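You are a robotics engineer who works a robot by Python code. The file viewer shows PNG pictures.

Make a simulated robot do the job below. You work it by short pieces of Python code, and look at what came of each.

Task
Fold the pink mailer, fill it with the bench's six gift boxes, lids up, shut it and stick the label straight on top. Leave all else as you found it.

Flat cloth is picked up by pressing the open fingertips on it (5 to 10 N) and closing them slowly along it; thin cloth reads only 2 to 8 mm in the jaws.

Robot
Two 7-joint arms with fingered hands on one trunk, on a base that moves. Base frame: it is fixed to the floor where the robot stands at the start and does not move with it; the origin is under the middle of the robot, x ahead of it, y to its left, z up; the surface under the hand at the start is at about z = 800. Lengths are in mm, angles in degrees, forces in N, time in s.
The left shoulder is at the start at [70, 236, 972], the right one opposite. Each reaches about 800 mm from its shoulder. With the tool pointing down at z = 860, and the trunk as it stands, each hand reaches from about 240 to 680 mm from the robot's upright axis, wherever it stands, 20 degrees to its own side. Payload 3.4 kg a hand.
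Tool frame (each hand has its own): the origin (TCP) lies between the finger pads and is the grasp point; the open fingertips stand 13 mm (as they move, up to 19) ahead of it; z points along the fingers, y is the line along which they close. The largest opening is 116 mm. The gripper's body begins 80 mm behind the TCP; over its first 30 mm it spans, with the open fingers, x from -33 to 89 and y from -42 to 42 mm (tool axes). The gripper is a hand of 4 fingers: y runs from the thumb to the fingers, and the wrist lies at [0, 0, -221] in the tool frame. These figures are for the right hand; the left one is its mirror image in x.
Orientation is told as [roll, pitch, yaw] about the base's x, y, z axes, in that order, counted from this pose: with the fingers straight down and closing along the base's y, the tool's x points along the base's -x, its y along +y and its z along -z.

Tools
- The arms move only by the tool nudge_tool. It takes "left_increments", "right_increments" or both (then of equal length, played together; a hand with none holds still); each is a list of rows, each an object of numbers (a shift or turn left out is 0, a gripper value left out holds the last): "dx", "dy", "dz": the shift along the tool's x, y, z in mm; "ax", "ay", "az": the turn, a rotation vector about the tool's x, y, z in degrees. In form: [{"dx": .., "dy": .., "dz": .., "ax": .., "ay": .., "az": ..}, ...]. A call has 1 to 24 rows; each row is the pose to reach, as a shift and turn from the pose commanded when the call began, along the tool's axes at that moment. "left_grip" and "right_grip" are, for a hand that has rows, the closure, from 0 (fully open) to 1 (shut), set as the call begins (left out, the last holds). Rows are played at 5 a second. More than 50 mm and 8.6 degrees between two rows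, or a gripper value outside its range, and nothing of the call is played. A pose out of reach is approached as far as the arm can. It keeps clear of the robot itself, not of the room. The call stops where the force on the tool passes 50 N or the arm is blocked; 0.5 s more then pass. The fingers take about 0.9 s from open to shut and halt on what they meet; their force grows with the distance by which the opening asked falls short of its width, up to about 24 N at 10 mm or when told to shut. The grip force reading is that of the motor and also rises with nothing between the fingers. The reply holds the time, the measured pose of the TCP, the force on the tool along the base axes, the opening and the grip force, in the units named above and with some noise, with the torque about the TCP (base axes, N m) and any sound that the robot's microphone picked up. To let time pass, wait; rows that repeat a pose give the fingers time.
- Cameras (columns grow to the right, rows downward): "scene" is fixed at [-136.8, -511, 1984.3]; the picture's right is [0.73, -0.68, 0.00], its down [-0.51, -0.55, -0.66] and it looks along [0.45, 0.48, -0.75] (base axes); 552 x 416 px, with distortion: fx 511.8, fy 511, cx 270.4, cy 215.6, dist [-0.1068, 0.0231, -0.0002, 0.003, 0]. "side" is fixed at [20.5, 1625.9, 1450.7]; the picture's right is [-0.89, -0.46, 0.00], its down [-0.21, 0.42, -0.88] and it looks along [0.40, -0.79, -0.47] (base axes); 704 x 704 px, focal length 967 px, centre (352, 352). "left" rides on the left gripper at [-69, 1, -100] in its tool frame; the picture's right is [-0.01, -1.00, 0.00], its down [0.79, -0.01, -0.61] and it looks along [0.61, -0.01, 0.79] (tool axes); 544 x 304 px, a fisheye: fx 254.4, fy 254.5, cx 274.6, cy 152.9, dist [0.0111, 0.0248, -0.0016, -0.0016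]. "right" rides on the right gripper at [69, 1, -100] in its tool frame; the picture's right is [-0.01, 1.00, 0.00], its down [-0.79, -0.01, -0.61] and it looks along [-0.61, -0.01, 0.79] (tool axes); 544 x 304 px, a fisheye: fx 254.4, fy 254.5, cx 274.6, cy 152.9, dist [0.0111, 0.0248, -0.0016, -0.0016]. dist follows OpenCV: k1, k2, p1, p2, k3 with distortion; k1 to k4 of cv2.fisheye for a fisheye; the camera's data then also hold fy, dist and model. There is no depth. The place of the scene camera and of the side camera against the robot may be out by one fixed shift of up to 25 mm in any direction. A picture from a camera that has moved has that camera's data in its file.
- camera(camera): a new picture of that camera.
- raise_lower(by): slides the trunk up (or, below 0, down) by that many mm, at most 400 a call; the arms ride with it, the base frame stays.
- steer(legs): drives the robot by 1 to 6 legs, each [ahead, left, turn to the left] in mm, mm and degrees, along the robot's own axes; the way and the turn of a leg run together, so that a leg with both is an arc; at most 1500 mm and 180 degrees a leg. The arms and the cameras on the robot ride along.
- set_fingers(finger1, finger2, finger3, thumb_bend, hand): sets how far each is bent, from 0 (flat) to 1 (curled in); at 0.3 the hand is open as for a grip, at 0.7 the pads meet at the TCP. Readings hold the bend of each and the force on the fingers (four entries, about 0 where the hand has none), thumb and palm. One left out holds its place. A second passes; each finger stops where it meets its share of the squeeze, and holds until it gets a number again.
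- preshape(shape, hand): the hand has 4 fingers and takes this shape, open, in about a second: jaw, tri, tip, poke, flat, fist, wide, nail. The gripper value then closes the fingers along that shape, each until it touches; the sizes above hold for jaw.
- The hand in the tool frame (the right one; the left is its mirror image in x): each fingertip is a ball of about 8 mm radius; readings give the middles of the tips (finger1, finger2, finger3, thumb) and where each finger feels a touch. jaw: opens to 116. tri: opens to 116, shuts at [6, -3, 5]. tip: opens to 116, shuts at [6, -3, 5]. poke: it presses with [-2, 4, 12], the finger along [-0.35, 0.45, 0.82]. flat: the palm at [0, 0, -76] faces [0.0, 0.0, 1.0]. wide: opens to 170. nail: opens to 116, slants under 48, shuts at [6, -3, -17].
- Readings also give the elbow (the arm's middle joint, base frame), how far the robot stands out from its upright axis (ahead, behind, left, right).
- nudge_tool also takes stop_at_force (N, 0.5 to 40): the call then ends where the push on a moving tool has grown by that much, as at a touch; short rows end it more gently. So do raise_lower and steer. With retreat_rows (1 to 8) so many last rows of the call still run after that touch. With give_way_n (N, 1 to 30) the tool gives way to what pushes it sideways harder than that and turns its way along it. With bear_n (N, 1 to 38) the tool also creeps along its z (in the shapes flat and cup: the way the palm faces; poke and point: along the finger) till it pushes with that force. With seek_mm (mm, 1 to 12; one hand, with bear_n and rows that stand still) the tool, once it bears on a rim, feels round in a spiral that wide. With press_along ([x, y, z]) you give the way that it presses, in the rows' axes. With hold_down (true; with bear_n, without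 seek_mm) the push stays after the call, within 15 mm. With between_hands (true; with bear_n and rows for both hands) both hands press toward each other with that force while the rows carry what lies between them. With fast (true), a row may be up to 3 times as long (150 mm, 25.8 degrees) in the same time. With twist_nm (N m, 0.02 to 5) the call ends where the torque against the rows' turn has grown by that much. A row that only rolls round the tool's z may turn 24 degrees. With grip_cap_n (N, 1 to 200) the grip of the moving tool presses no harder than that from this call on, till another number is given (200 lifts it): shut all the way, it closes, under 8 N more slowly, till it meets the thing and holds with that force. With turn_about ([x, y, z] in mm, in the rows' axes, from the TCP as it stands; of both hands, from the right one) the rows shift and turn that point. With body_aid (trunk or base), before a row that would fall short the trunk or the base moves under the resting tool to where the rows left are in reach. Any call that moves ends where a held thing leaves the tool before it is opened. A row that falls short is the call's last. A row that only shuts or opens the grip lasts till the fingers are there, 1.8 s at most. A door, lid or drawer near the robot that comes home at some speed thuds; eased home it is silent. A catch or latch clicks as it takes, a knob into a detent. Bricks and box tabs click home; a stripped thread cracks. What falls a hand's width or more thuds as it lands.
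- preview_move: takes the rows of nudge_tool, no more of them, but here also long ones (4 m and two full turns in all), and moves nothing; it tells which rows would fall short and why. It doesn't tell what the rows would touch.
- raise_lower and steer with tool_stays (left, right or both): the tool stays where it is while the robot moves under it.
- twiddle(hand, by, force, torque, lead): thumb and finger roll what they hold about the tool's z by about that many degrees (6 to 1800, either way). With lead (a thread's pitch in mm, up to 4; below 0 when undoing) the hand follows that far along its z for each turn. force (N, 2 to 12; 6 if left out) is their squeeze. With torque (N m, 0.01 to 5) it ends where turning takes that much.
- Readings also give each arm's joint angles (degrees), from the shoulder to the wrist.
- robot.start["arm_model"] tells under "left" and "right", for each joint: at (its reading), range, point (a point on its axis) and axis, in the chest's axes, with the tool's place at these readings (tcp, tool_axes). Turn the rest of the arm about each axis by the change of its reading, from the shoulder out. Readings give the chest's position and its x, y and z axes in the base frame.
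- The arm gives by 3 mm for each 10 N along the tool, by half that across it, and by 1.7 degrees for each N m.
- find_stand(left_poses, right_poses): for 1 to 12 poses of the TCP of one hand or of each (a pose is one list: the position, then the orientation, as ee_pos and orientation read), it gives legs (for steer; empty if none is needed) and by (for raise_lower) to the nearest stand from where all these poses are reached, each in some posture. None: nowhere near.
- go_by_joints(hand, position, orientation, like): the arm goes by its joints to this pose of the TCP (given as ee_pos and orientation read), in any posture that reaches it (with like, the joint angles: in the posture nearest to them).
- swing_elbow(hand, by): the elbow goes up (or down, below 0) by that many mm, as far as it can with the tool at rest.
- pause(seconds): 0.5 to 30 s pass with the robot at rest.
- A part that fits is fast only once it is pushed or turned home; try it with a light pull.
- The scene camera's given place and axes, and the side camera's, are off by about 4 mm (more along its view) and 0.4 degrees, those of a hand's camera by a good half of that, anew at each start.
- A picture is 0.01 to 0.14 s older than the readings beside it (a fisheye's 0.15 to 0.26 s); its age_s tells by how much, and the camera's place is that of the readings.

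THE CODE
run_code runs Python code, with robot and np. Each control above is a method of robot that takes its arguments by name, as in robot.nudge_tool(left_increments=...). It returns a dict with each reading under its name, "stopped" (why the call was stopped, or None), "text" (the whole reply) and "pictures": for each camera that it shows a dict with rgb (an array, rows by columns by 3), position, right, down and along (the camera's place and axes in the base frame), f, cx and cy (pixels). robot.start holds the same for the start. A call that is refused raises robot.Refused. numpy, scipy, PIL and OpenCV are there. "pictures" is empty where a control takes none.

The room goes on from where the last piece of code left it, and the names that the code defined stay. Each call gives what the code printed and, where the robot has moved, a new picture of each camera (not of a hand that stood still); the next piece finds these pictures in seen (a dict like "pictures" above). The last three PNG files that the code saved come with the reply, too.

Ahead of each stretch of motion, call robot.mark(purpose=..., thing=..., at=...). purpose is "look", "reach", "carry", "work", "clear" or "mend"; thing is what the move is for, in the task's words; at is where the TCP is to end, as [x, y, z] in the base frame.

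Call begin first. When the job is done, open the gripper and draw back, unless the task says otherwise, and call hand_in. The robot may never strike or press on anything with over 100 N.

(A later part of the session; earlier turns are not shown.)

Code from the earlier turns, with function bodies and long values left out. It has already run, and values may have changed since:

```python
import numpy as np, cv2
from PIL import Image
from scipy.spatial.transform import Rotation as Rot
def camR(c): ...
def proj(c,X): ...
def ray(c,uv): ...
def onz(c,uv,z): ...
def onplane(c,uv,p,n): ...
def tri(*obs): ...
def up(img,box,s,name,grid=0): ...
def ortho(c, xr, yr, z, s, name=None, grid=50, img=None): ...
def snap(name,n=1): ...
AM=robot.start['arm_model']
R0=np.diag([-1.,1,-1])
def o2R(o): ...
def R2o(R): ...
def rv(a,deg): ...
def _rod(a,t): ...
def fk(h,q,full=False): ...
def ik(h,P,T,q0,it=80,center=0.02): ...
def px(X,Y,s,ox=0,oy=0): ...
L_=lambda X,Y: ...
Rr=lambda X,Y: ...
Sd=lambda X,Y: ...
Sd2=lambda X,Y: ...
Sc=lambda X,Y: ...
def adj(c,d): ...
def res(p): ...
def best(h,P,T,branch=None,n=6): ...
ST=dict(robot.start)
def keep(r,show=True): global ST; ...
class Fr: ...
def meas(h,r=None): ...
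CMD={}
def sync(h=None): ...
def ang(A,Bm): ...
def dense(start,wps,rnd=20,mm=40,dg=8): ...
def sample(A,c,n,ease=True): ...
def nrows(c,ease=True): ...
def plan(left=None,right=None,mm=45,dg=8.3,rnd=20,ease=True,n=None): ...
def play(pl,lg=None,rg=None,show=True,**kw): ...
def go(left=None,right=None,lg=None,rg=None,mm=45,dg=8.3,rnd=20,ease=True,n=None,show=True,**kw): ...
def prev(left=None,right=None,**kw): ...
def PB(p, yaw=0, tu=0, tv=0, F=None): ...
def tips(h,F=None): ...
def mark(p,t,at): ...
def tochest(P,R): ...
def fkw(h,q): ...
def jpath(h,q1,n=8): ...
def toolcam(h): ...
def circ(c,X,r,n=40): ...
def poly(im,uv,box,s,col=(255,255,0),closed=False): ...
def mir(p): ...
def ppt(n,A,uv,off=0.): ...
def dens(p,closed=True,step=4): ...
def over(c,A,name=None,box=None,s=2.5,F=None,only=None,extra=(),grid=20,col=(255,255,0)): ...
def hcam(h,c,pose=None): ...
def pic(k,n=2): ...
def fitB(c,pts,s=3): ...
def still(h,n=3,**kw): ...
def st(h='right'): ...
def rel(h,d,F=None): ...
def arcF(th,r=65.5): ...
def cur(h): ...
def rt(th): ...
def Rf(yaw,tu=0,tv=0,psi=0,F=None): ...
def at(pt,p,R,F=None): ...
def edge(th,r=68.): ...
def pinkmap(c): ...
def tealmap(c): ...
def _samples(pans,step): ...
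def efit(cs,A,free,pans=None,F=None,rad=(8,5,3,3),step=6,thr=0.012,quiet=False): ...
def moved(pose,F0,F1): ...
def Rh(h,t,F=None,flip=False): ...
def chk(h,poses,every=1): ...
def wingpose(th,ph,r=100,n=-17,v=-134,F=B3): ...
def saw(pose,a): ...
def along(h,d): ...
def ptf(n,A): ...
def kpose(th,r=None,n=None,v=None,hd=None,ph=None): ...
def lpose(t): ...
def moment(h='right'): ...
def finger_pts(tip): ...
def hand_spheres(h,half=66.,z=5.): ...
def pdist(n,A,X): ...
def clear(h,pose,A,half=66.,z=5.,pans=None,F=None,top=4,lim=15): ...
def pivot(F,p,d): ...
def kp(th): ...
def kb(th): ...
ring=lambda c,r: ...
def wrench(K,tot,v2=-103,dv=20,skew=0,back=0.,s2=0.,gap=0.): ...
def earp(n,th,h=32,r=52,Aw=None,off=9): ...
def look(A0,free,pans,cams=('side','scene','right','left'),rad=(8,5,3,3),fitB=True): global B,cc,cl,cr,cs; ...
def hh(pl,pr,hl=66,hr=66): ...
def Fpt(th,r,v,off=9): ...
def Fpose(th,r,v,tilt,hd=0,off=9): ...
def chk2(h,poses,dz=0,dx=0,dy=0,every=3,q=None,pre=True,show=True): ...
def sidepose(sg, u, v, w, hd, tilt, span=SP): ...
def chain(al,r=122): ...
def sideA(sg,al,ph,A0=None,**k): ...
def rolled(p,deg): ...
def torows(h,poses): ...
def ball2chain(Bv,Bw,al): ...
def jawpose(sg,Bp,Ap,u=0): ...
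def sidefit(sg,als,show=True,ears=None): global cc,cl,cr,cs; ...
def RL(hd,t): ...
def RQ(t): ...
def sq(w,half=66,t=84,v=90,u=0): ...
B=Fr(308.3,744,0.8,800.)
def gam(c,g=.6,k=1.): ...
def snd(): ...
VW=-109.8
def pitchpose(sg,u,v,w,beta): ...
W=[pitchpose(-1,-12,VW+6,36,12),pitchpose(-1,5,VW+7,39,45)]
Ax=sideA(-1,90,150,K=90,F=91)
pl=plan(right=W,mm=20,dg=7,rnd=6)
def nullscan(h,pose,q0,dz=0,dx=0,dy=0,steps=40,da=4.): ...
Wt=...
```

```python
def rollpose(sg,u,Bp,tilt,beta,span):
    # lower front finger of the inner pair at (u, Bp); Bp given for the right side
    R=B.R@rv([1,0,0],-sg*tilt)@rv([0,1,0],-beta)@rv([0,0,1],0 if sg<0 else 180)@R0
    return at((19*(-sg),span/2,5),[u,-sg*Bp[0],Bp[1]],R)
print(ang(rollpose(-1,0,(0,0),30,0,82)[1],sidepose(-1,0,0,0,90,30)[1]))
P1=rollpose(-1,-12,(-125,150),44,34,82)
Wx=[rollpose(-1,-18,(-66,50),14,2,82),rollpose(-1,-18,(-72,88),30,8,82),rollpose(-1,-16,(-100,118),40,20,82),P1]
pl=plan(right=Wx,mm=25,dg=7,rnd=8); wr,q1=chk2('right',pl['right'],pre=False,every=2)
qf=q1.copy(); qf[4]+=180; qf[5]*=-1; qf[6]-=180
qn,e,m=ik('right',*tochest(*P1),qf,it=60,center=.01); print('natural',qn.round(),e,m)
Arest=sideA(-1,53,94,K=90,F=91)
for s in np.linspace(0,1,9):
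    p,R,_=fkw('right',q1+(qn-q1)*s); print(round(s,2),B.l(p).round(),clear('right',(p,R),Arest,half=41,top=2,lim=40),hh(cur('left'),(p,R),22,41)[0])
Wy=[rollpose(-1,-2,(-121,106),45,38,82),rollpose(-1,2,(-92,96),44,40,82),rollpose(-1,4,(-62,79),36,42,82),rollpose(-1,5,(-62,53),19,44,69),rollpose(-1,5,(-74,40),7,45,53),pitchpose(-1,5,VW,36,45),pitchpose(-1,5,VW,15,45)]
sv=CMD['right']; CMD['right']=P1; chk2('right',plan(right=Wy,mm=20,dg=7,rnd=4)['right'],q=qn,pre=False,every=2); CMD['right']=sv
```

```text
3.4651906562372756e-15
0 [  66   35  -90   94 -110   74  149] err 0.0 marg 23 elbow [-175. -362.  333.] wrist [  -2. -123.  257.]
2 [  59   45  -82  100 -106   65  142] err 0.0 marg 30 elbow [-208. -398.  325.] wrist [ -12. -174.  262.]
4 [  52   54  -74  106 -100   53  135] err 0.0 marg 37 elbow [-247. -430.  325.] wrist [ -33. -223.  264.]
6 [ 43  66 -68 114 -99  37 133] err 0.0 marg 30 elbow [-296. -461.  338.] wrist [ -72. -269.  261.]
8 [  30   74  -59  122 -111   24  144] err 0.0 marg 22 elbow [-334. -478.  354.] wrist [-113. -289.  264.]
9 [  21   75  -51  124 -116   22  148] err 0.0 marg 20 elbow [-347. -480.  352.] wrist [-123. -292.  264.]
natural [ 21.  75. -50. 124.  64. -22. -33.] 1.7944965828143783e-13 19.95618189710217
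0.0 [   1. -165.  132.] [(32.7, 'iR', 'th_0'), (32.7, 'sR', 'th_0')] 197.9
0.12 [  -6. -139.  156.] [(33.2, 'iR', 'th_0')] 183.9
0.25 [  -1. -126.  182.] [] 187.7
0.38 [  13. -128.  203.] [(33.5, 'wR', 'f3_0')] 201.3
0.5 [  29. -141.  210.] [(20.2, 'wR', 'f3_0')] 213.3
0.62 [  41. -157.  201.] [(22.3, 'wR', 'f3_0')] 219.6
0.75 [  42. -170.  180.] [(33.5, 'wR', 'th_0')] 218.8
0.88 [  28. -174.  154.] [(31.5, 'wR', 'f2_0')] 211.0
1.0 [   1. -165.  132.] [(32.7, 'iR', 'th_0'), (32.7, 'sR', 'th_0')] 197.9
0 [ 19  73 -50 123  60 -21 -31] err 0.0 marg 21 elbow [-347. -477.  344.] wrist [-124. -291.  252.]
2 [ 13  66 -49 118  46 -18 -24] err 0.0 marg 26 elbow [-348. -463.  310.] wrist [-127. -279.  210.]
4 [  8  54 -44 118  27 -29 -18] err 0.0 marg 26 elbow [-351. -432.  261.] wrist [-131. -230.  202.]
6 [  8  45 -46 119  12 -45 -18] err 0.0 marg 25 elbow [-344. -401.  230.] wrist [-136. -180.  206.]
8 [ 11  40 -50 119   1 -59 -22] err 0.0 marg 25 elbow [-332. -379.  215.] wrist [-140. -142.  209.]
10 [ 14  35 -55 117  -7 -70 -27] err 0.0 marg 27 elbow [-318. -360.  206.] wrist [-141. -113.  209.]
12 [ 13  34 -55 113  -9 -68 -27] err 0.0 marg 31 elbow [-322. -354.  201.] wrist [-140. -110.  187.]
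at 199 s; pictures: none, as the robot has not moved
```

```python
P1=rollpose(-1,-24,(-125,152),44,34,82)
Wx=[rollpose(-1,-18,(-64,52),14,2,82),rollpose(-1,-18,(-72,88),30,8,82),rollpose(-1,-20,(-100,118),40,20,82),P1]
mark('mend','right side wall of the pink mailer',P1[0])
go(right=Wx,rg=0.431,mm=26,dg=7,rnd=8,grip_cap_n=200); st('right'); st('left'); q1=np.array(ST['right_joint angles']); print(q1)
cs=pic('side',3); cl=pic('left')
qf=q1.copy(); qf[4]+=180; qf[5]*=-1; qf[6]-=180
qn,e,m=ik('right',*tochest(*P1),qf,it=60,center=.01); print('natural',qn.round(),e,m)
for s in np.linspace(0,1,9):
    p,R,_=fkw('right',q1+(qn-q1)*s); print(round(s,2),B.l(p).round(),clear('right',(p,R),Arest,half=41,top=2,lim=40))
over(cs,Arest,'a.png',(400,280,640,480),4,only=['base','oR','sR','iR','F','K','ekR','efR']);
```

```text
t=202.5 stop=None
  l pos [307.0, 836.0, 887.2] ori [2.3, -83.6, -91.9] F [0.5, 0.7, 10.1] w 27.1 gf 0.0
  r pos [301.7, 577.3, 934.0] ori [49.3, -23.7, -24.1] F [0.6, 0.1, -0.6] w 66.3 gf 0.1
   right tcp [  -8.9 -166.6  134. ] cmd [ -11.  -164.8  134.1] F [ 0.6  0.1 -0.6] ff [0.0, 0.1, 0.0, 0.0, 0.0, 0.1] 
   tips [[-22.3, -127.3, 152.5], [10.0, -141.7, 167.7], [9.1, -201.4, 110.5], [-21.8, -185.3, 94.6]]
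   left tcp [-0.  92.  87.2] cmd [-0.  91.  83.8] F [ 0.5  0.7 10.1] ff [0.0, 5.0, 5.9, 0.1, 0.0, 0.0] 
   tips [[22.1, 86.0, 106.0], [21.7, 89.1, 67.9], [-21.9, 90.0, 68.0], [-22.2, 85.5, 105.2]]
[  45.2   80.   -77.5  126.4 -122.6   16.4  157.7]
natural [ 40.  80. -72. 127.  56. -17. -22.] 2.780076190848702e-13 17.060427691108274
0.0 [  -9. -167.  134.] [(35.2, 'iR', 'th_0'), (35.2, 'sR', 'th_0')]
0.12 [ -18. -146.  149.] [(32.7, 'iR', 'th_0'), (37.1, 'sR', 'th_0')]
0.25 [ -16. -134.  168.] [(38.9, 'iR', 'th_0')]
0.38 [  -7. -132.  184.] []
0.5 [   6. -139.  191.] [(39.3, 'wR', 'f3_0')]
0.62 [  16. -151.  187.] [(34.6, 'wR', 'f3_0')]
0.75 [  18. -162.  173.] [(39.9, 'wR', 'f3_0')]
0.88 [   9. -168.  153.] []
1.0 [ -11. -165.  134.] [(34.1, 'iR', 'th_0'), (34.1, 'sR', 'th_0')]
at 203 s; pictures: scene, right, side, a.png
```

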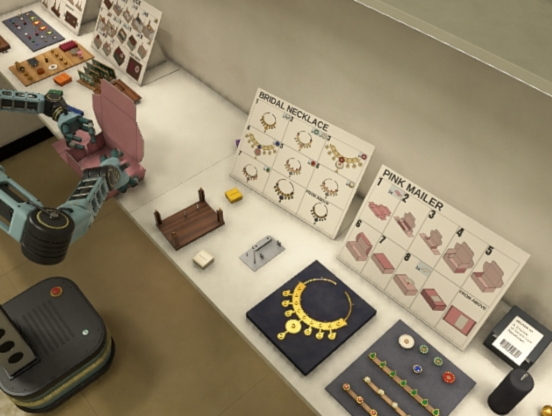

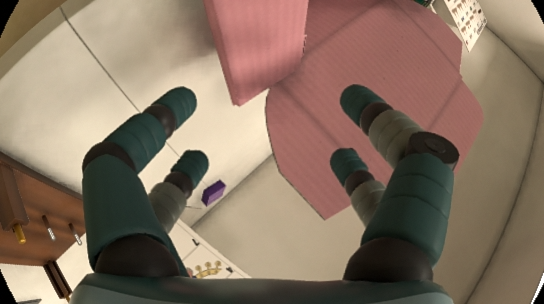

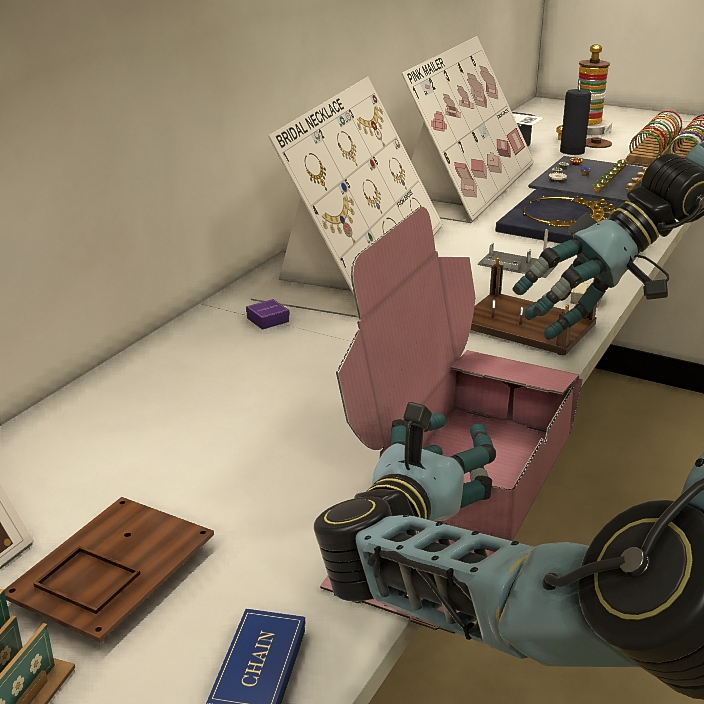

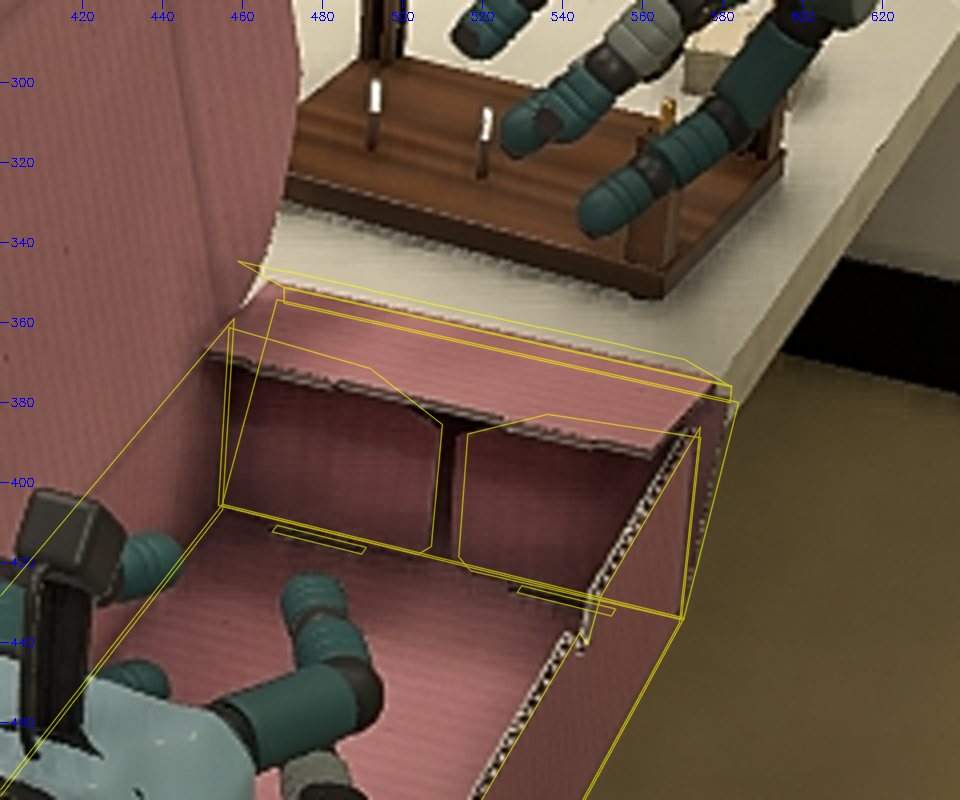

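```python
P2=rollpose(-1,-12,(-112,128),42,36,82)
qn,e,m=ik('right',*tochest(*P2),qn,it=60,center=.01); print(qn.round(),e,m)
r=keep(robot.go_by_joints(hand='right',position=P2[0].round(1).tolist(),orientation=R2o(P2[1]).round(2).tolist(),like=qn.round(1).tolist())); sync('right'); st('right'); st('left'); print(ST['right_joint angles'])
cs=pic('side',10); cl=pic('left',4); cr=pic('right',3)
def enh(c,box,s,lo=0,hi=140):
    c=dict(c); c['rgb']=np.clip((c['rgb'].astype(float)-lo)*255/(hi-lo),0,255).astype(np.uint8); return c
Ar=sideA(-1,68,107,K=90,F=91)
a=up(enh(cs,0,0)['rgb'],(440,380,580,445),7,None,10); b=over(enh(cs,0,0),Ar,None,(440,380,580,445),7,only=['base','ekR','efR'],grid=10)
Image.fromarray(np.vstack([a,b])).save('a.png'); up(enh(cl,0,0)['rgb'],(190,10,360,120),6,'b.png',10); over(cr,Ar,'c.png',None,2,only=['base','oR','sR','iR','K']);
```

```text
[ 34.  73. -68. 124.  41. -21. -11.] 1.5657973524761986e-13 19.922558909581753
t=205.6 stop=None
  l pos [306.9, 836.0, 887.2] ori [2.2, -83.6, -91.9] F [-0.1, 0.1, 11.1] w 27.1 gf 0.2
  r pos [311.2, 590.9, 911.1] ori [48.2, -25.9, -25.2] F [-0.8, -0.1, 0.5] w 66.3 gf 0.1
   right tcp [   0.8 -153.1  111.1] cmd [   0.8 -153.1  111.1] F [-0.8 -0.1  0.5] ff [0.1, 0.0, 0.0, 0.0, 0.0, 0.0] 
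   tips [[-12.0, -112.9, 128.0], [19.5, -127.7, 144.5], [18.4, -189.1, 89.2], [-11.6, -172.8, 72.0]]
   left tcp [-0.1 92.  87.2] cmd [-0.  91.  83.8] F [-0.1  0.1 11.1] ff [0.1, 5.2, 5.9, 0.0, 0.0, 0.1] 
   tips [[22.0, 86.0, 106.0], [21.5, 89.1, 67.9], [-22.1, 90.0, 68.0], [-22.4, 85.6, 105.2]]
[33.3, 73.8, -67.7, 124.1, 40.8, -19.8, -11.5]
at 206 s; pictures: scene, right, side, a.png, b.png, c.png
```

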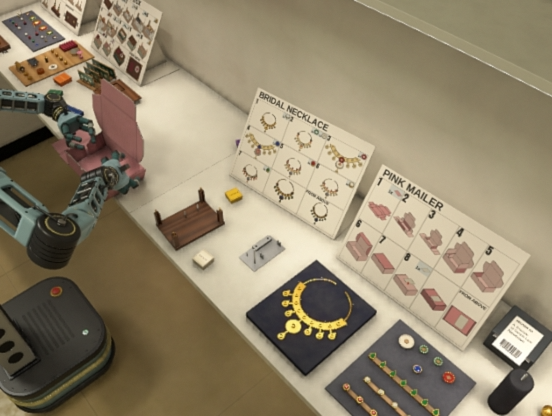

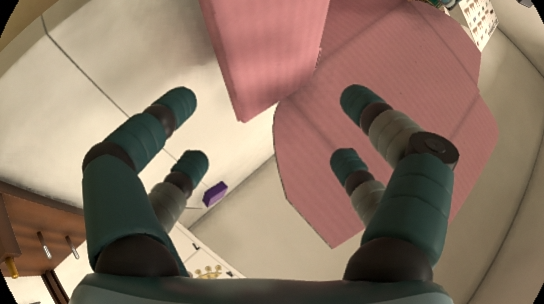

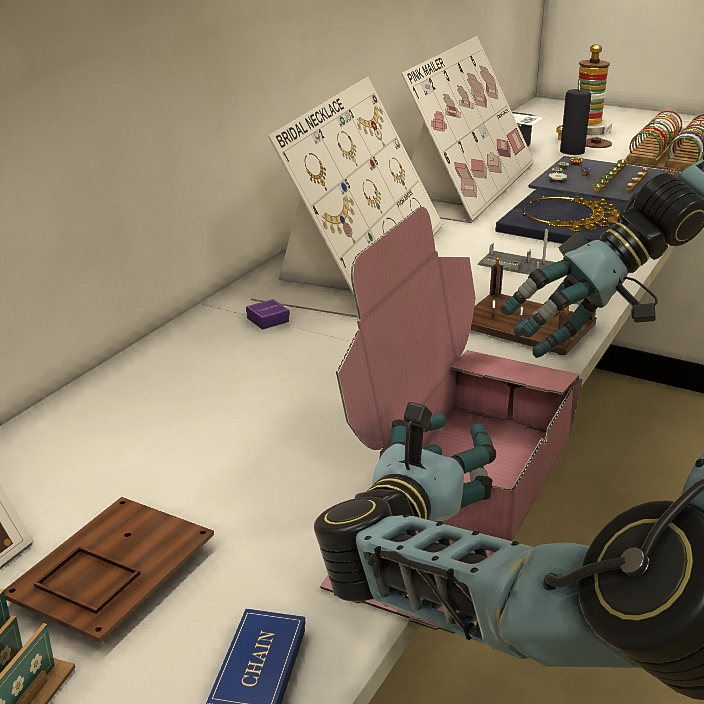

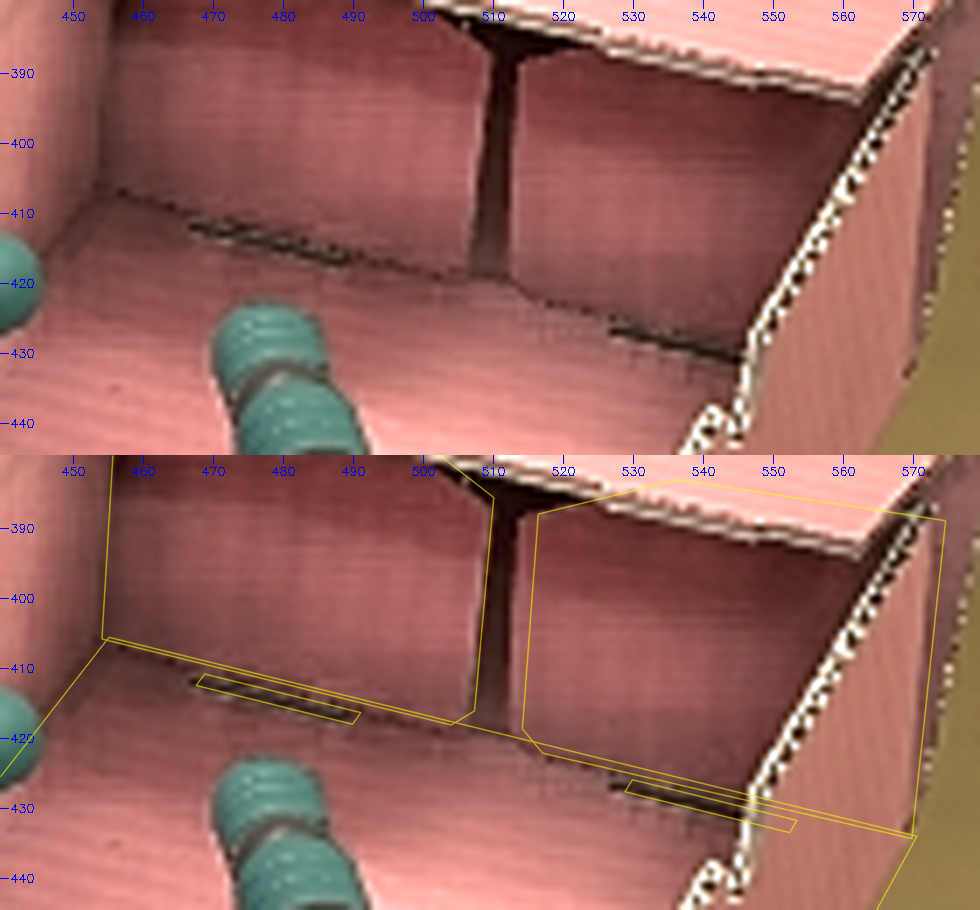

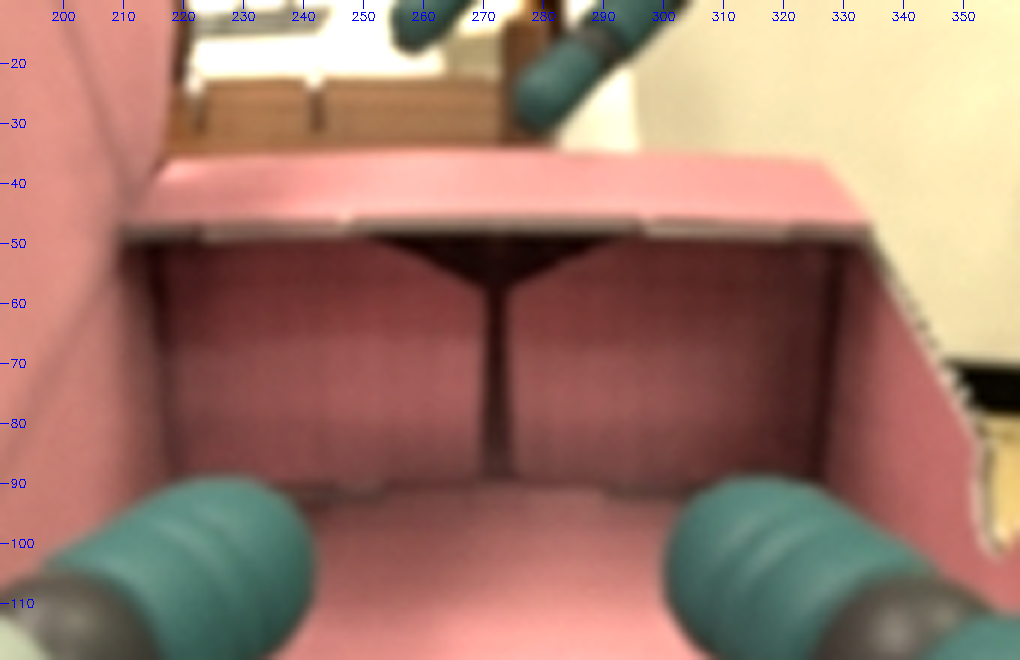

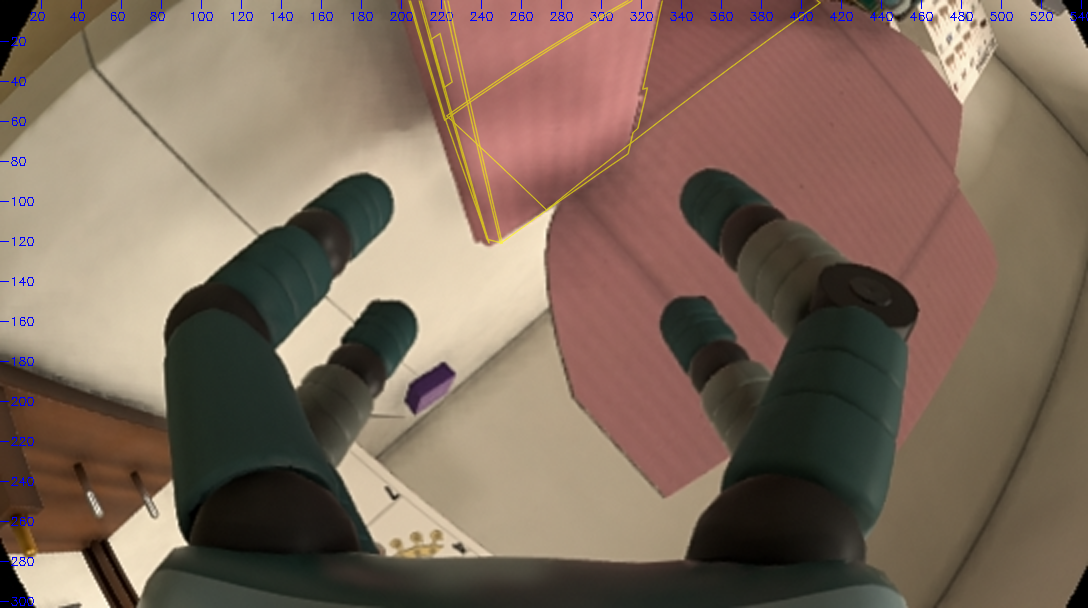

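```python
B=Fr(309.5,745,0.8,800.); VW=-111
Wy=[rollpose(-1,2,(-88,97),43,40,82),rollpose(-1,5,(-60,75),34,42,82)]
print([clear('right',p,sideA(-1,a_,107,K=90,F=91),half=41,top=2,lim=12) for p,a_ in zip(Wy,(68,88))])
mark('work','right side wall of the pink mailer',pitchpose(-1,5,VW,34,45)[0])
go(right=Wy,mm=18,dg=6,rnd=6); st('right')
go(right=[rollpose(-1,5,(-62,54),17,44,68)],rg=1-52/116,n=3,ease=False,grip_cap_n=6); st('right')
go(right=[rollpose(-1,5,(-75,41),6,45,52)],rg=1-36/116,n=2,ease=False); st('right')
go(right=[pitchpose(-1,5,VW,36,45)],rg=0.95,n=3,ease=False); st('right'); st('left'); snd(); print(ST['right_fingertips'])
cs=pic('side',6); up(gam(cs,.7)['rgb'],(440,300,640,460),5,'a.png',10);
```

```text
[[(5.6, 'oR', 'th_0')], [(2.0, 'oR', 'th_0'), (6.0, 'ekR', 'th_0')]]
t=207.1 stop=None
  l pos [306.9, 835.9, 887.2] ori [2.2, -83.5, -91.8] F [-0.3, -0.1, 10.1] w 27.0 gf 0.0
  r pos [324.4, 641.0, 866.0] ori [41.9, -33.9, -25.8] F [-0.5, -1.3, 0.7] w 67.2 gf 0.1
   right tcp [  13.4 -104.2   66. ] cmd [  15.8 -103.2   65.7] F [-0.5 -1.3  0.7] ff [0.2, 0.0, 0.1, 0.2, 1.6, 0.1] 
   tips [[2.3, -61.2, 75.8], [31.3, -75.2, 96.9], [30.1, -144.0, 51.1], [1.9, -130.3, 31.0]]
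t=208.2 stop=None
  l pos [307.1, 836.3, 887.2] ori [2.2, -83.6, -91.9] F [-0.3, 0.4, 10.9] w 27.1 gf 0.0
  r pos [325.5, 646.6, 861.1] ori [23.1, -41.6, -15.1] F [0.3, -0.2, -0.3] w 54.9 gf 6.4
   right tcp [ 14.6 -98.6  61.1] cmd [ 15.2 -99.4  60.1] F [ 0.3 -0.2 -0.3] ff [5.2, 0.1, 4.1, 0.1, 2.2, 0.0] 
   tips [[4.6, -57.8, 56.1], [31.0, -74.7, 79.5], [32.2, -134.7, 60.0], [5.0, -129.5, 34.1]]
t=209.5 stop=stopped in row 2 (right hand): the held thing left the tool; the commanded pose is now the measured one
  l pos [307.3, 836.3, 887.8] ori [1.9, -83.5, -91.6] F [-0.7, -0.5, 4.1] w 26.8 gf 0.1
  r pos [325.7, 644.5, 855.9] ori [9.3, -44.5, -6.2] F [0.5, 2.1, -0.1] w 51.6 gf 6.2
  >> stopped in row 2 (right hand): the held thing left the tool; the commanded pose is now the measured one
   right tcp [  14.8 -100.7   55.9] cmd [  14.7 -101.    56. ] F [ 0.5  2.1 -0.1] ff [5.6, 1.1, 4.6, 0.0, 0.1, 0.0] 
   tips [[4.0, -61.5, 44.1], [31.2, -74.0, 69.9], [32.0, -136.6, 61.6], [4.2, -131.8, 35.9]]
t=210.5 stop=None
  l pos [307.2, 837.0, 888.0] ori [2.6, -83.8, -92.2] F [-0.5, 0.0, 3.8] w 27.4 gf 0.0
  r pos [326.4, 637.9, 855.5] ori [2.1, -45.3, -1.0] F [-0.1, 5.4, 9.9] w 51.5 gf 5.8
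   right tcp [  15.4 -107.3   55.5] cmd [  16.3 -111.    51.6] F [-0.   5.4  9.9] ff [6.6, 12.6, 3.4, 0.0, 0.0, 0.0] 
   tips [[4.7, -69.4, 40.1], [30.9, -77.9, 67.1], [32.0, -141.8, 64.5], [5.0, -140.1, 38.3]]
   left tcp [-1. 92. 88.] cmd [-1.2 90.  83.8] F [-0.5  0.   3.8] ff [0.0, 2.1, 2.1, 0.0, 0.0, 0.0] 
   tips [[21.1, 86.1, 106.8], [21.4, 89.8, 68.8], [-22.9, 89.9, 68.8], [-23.3, 85.6, 106.0]]
   sounds: []
[[19.3, 37.5, 3.7], [-18.5, 29.8, 3.3], [-18.8, -34.1, 5.0], [18.8, -33.3, 4.2]]
at 211 s; pictures: scene, right, side, a.png
```

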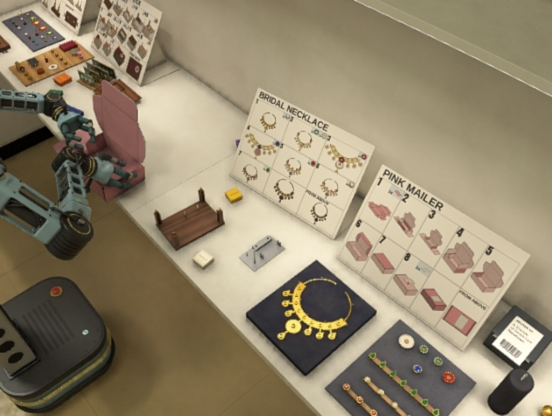

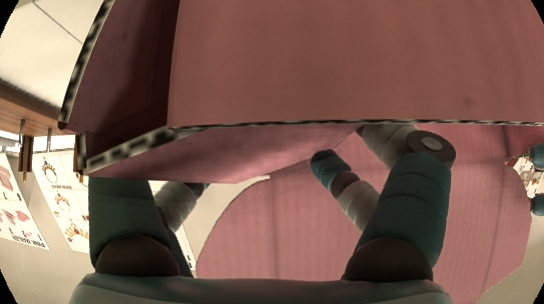

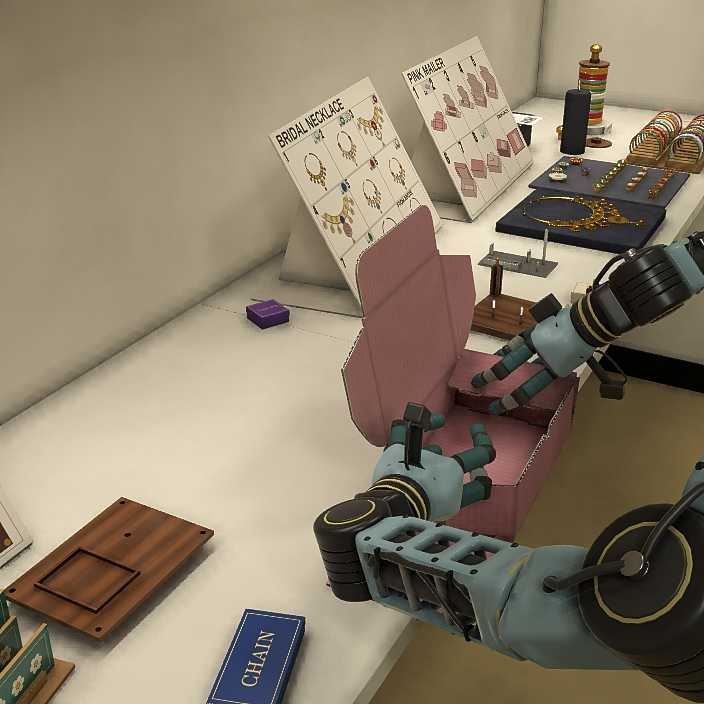

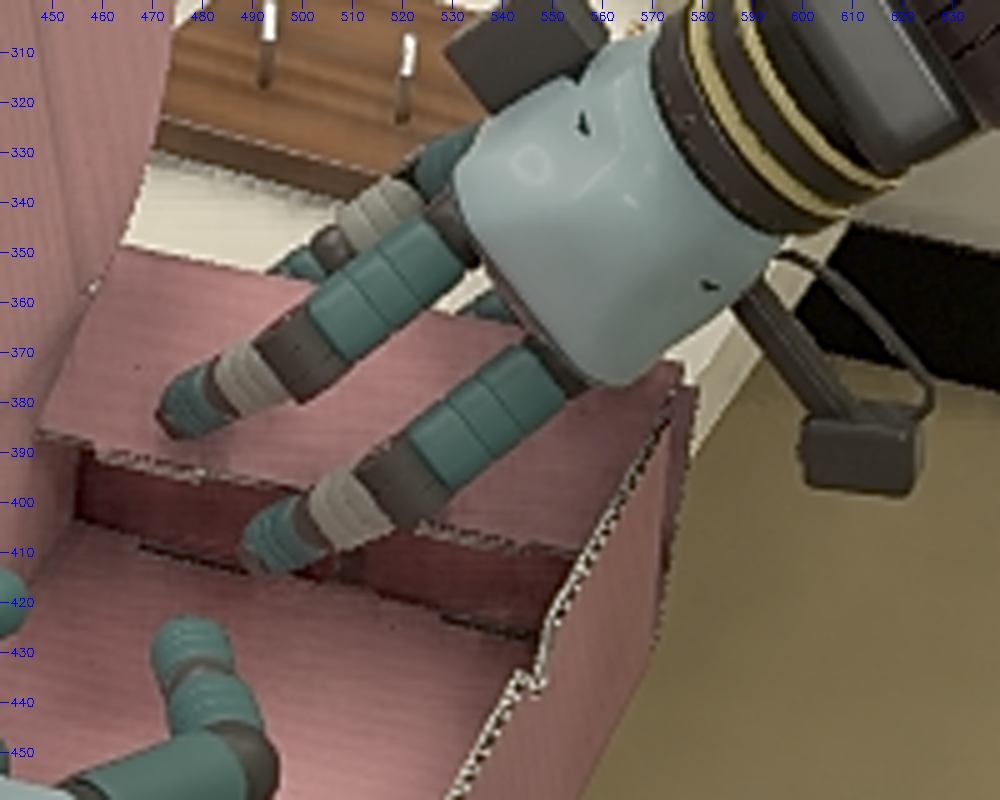

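```python
cs=pic('side',6); cl=pic('left',3); cc=pic('scene',3); cr=pic('right',2)
A=sideA(-1,75,125,K=88,F=90,ekR=90,efR=90,ekL=90,efL=90)
B1,A2=efit([cs,cl,cc],A,['x','y','yaw','K','F'],pans=['base','lid','T','F','K','wL','wR'],rad=(10,6,4,3))
_,A3=efit([cs,cl,cr],A2,['oR','iR'],pans=['iR','oR'],F=B1,rad=(10,6,4,3))
over(cs,A3,'a.png',(320,280,640,600),3,F=B1); over(cl,A3,'b.png',None,2,F=B1); over(cr,A3,'c.png',None,2,F=B1,only=['oR','sR','iR','F'])
print(tips('right',B1),tips('left',B1))
```

```text
fit {'x': 308.4, 'y': 738.6, 'yaw': 1.7, 'K': 90.6, 'F': 94.8} n [185, 35, 222] med 0.51
fit {'oR': 74.8, 'iR': 62.1} n [22, 10, 3] med 0.52
[[   4.9  -63.1   40.1]
 [  31.   -72.    67.1]
 [  31.1 -135.9   64.5]
 [   4.2 -133.9   38.3]] [[ 23.6  92.1 106.8]
 [ 24.   95.8  68.8]
 [-20.3  96.6  68.8]
 [-20.7  92.3 106. ]]
at 215 s; pictures: a.png, b.png, c.png
```

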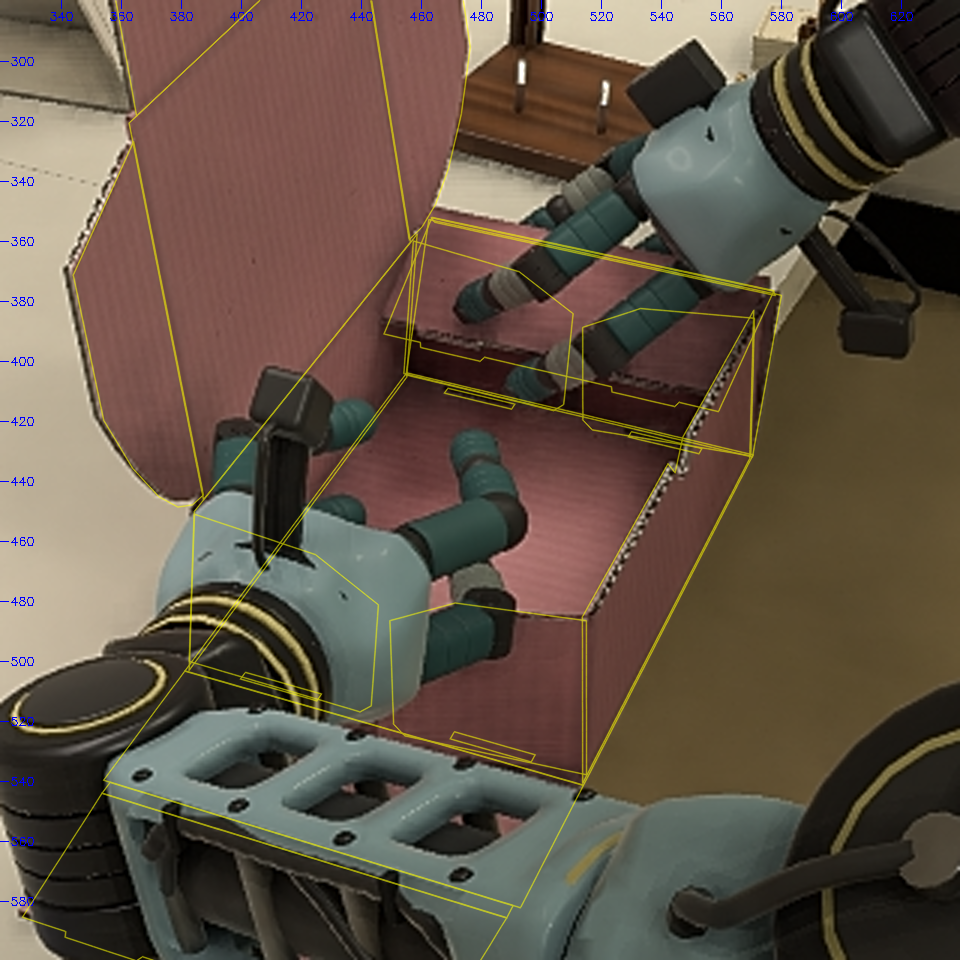

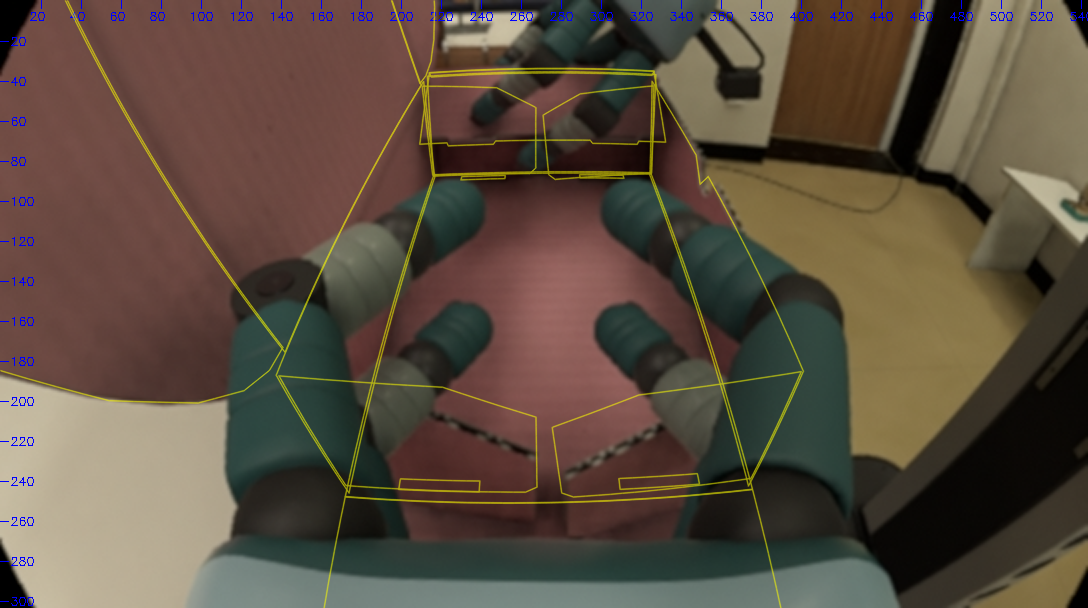

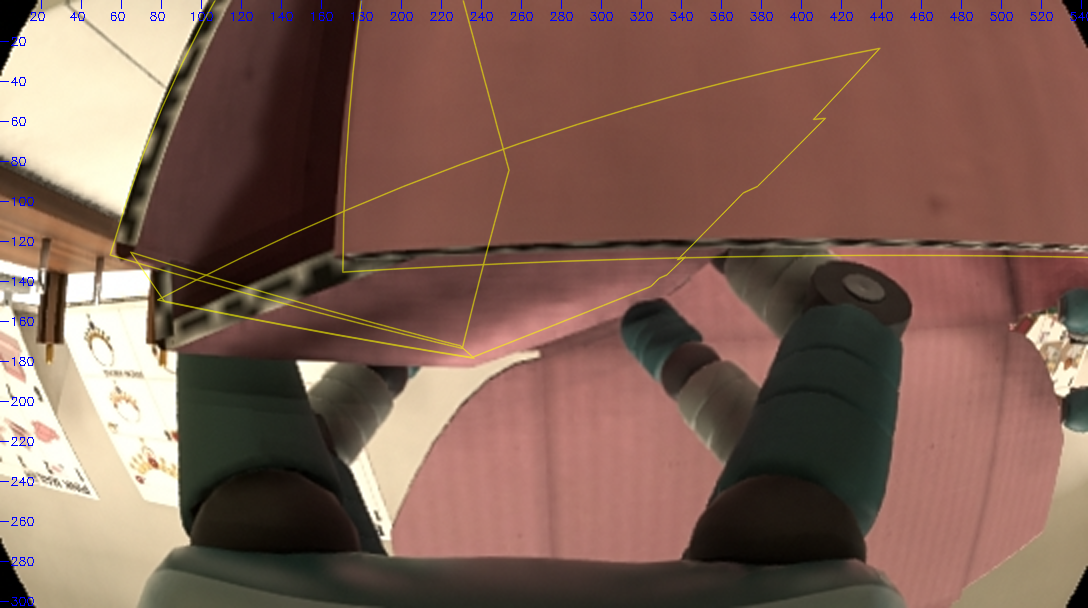

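```python
B=Fr(308.6,738.8,1.6,800.); A=dict(A3); VW=-113
sync('left'); CMD['left']=(CMD['left'][0]-[0,0,1.5],CMD['left'][1]); L1=rel('left',[0,0,-3.8])
pr=plan(right=[rollpose(-1,5,(-50,52),6,45,86),rollpose(-1,5,(-55,88),24,44,86)],mm=14,dg=6,rnd=4)['right']
mark('mend','right side wall of the pink mailer',pr[-1][0])
play({'right':pr,'left':[L1]*len(pr)},rg=0.4,grip_cap_n=200); st('right'); st('left')
sync('right')
go(right=[rollpose(-1,5,(-64.5,82),25,44,66)],rg=0.57,n=3,ease=False); st('right'); st('left')
cr=pic('right',2); cs=pic('side',4)
over(cr,sideA(-1,88,100,A),'c.png',None,2,only=['oR','sR','iR','F']); up(gam(cs,.7)['rgb'],(440,300,640,460),5,'a.png',10);
```

```text
t=216.4 stop=None
  l pos [308.0, 835.3, 887.3] ori [2.9, -83.4, -92.5] F [-1.6, 1.5, 11.2] w 26.8 gf 0.0
  r pos [326.0, 637.7, 886.8] ori [32.1, -39.2, -20.3] F [0.7, -1.3, -0.7] w 70.5 gf 0.1
   right tcp [  14.6 -101.5   86.8] cmd [  15.2 -101.1   85.9] F [ 0.7 -1.3 -0.7] ff [0.0, 0.0, 0.0, 0.1, 1.0, 0.1] 
   tips [[4.3, -55.7, 89.9], [31.7, -67.3, 113.8], [31.0, -144.8, 78.7], [3.1, -134.9, 54.3]]
   left tcp [ 2.1 96.5 87.3] cmd [ 1.3 98.2 82.7] F [-1.6  1.5 11.2] ff [0.1, 6.2, 5.3, 0.0, 0.1, 0.1] 
   tips [[24.1, 90.1, 106.1], [24.5, 94.1, 68.1], [-19.8, 94.8, 68.1], [-20.2, 90.2, 105.2]]
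t=217.6 stop=None
  l pos [308.4, 834.9, 886.6] ori [3.1, -83.2, -92.7] F [-0.8, 0.3, 12.6] w 26.8 gf 0.1
  r pos [327.8, 635.8, 883.3] ori [32.8, -38.9, -20.4] F [0.2, -3.1, -0.1] w 33.8 gf 10.2
   right tcp [  16.3 -103.5   83.3] cmd [  15.2 -101.5   83.3] F [ 0.1 -3.1 -0.1] ff [4.1, 0.1, 0.0, 0.0, 8.5, 0.0] 
   tips [[0.5, -92.2, 77.0], [27.9, -105.4, 98.8], [28.1, -115.2, 94.4], [5.3, -122.6, 58.3]]
   left tcp [ 2.5 96.1 86.6] cmd [ 1.3 98.2 82.7] F [-0.8  0.3 12.6] ff [0.0, 6.6, 5.5, 0.0, 0.0, 0.0] 
   tips [[24.4, 89.7, 105.4], [24.9, 93.8, 67.4], [-19.0, 93.9, 66.9], [-19.9, 89.8, 104.5]]
at 218 s; pictures: scene, right, side, c.png, a.png
```

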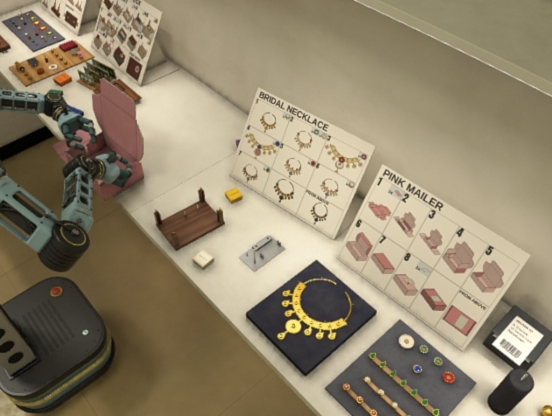

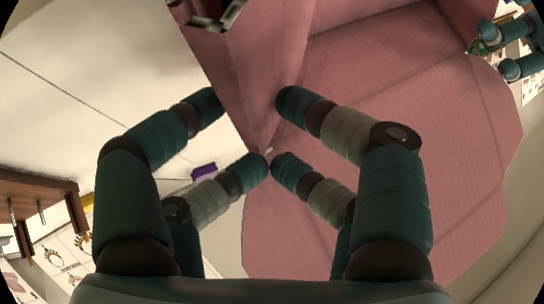

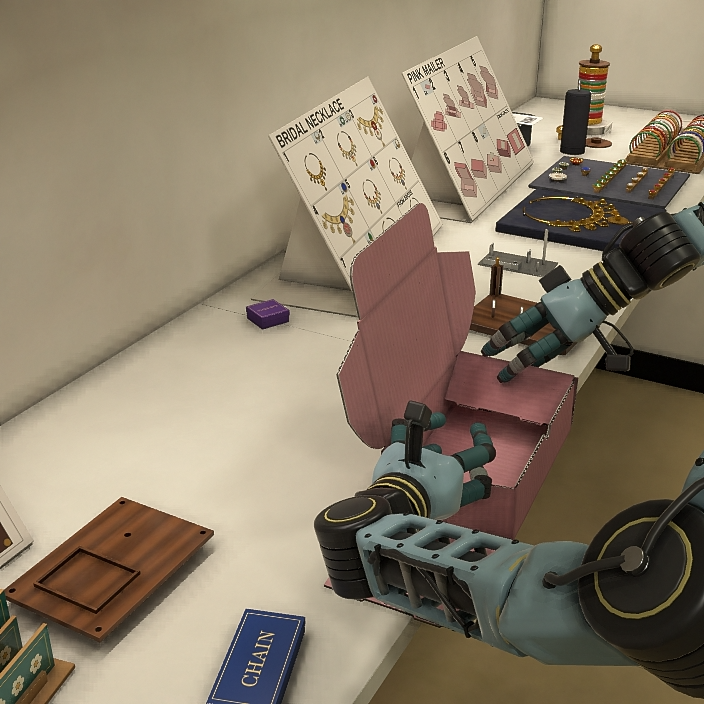

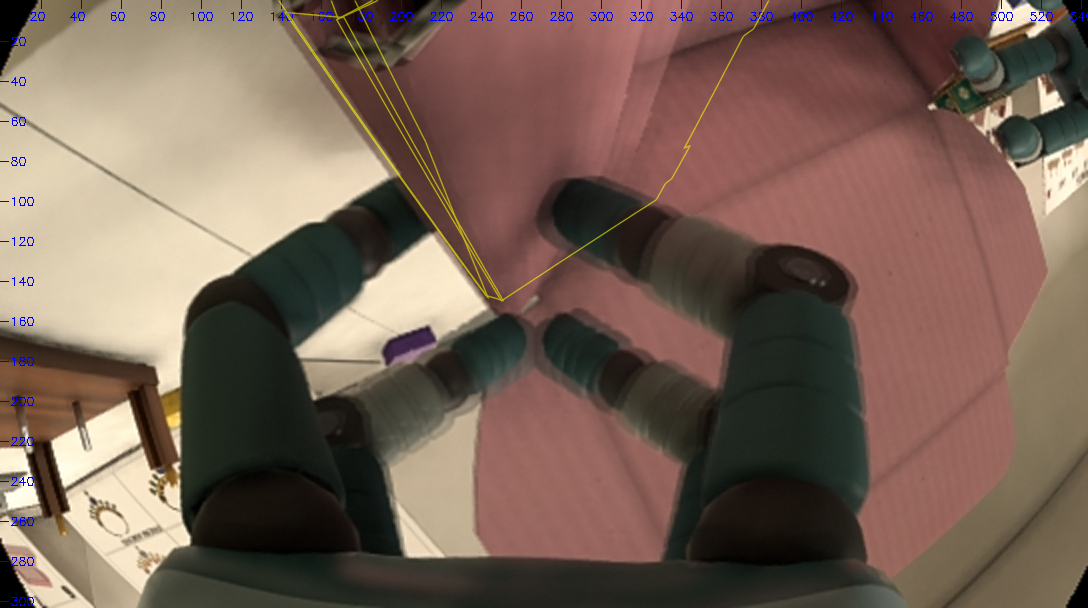

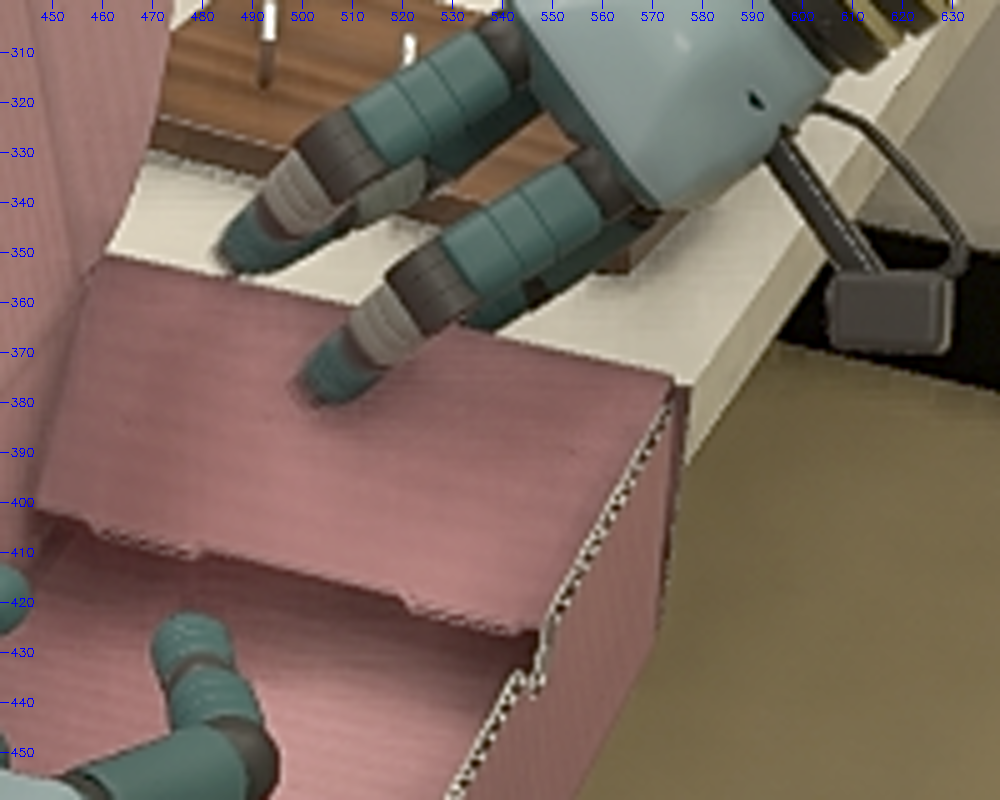

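```python
r=keep(robot.set_fingers(finger1=0.57,finger2=0.57,finger3=0.57,thumb_bend=0.57,hand='right')); st('right'); print(ST['right_fingertips'],ST['right_bend'])
cr=pic('right',2); cs=pic('side',4); cl=pic('left',2); cc=pic('scene',2)
B1,A2=efit([cs,cl,cc],dict(A,K=90,F=92),['x','y','yaw','K','F'],pans=['base','lid','T','F','K','wL','wR'],rad=(6,4,3))
over(cr,sideA(-1,84,110,A2),'c.png',None,2,F=B1,only=['oR','sR','iR','F']);
```

```text
t=220.3 stop=None
  l pos [308.6, 835.4, 886.7] ori [3.3, -83.4, -93.0] F [0.3, -0.6, 12.2] w 26.4 gf 0.0
  r pos [327.8, 637.1, 881.8] ori [33.1, -39.2, -20.5] F [-1.1, -0.8, -1.4] w 42.5 gf 0.8
   right tcp [  16.4 -102.2   81.8] cmd [  15.2 -101.5   83.3] F [-1.1 -0.8 -1.4] ff [0.0, 0.0, 0.1, 0.0, 1.0, 0.0] 
   tips [[6.6, -69.1, 78.6], [34.1, -80.4, 102.8], [33.1, -132.5, 78.2], [6.3, -121.6, 55.3]]
[[18.7, 28.7, 5.5], [-19.7, 28.6, 5.4], [-18.6, -29.0, 4.7], [18.3, -28.8, 4.3]] [0.55, 0.56, 0.56, 0.55]
fit {'x': 307.8, 'y': 742.5, 'yaw': 1.0, 'K': 90.3, 'F': 92.5} n [203, 33, 221] med 0.63
at 220 s; pictures: scene, right, side, c.png
```

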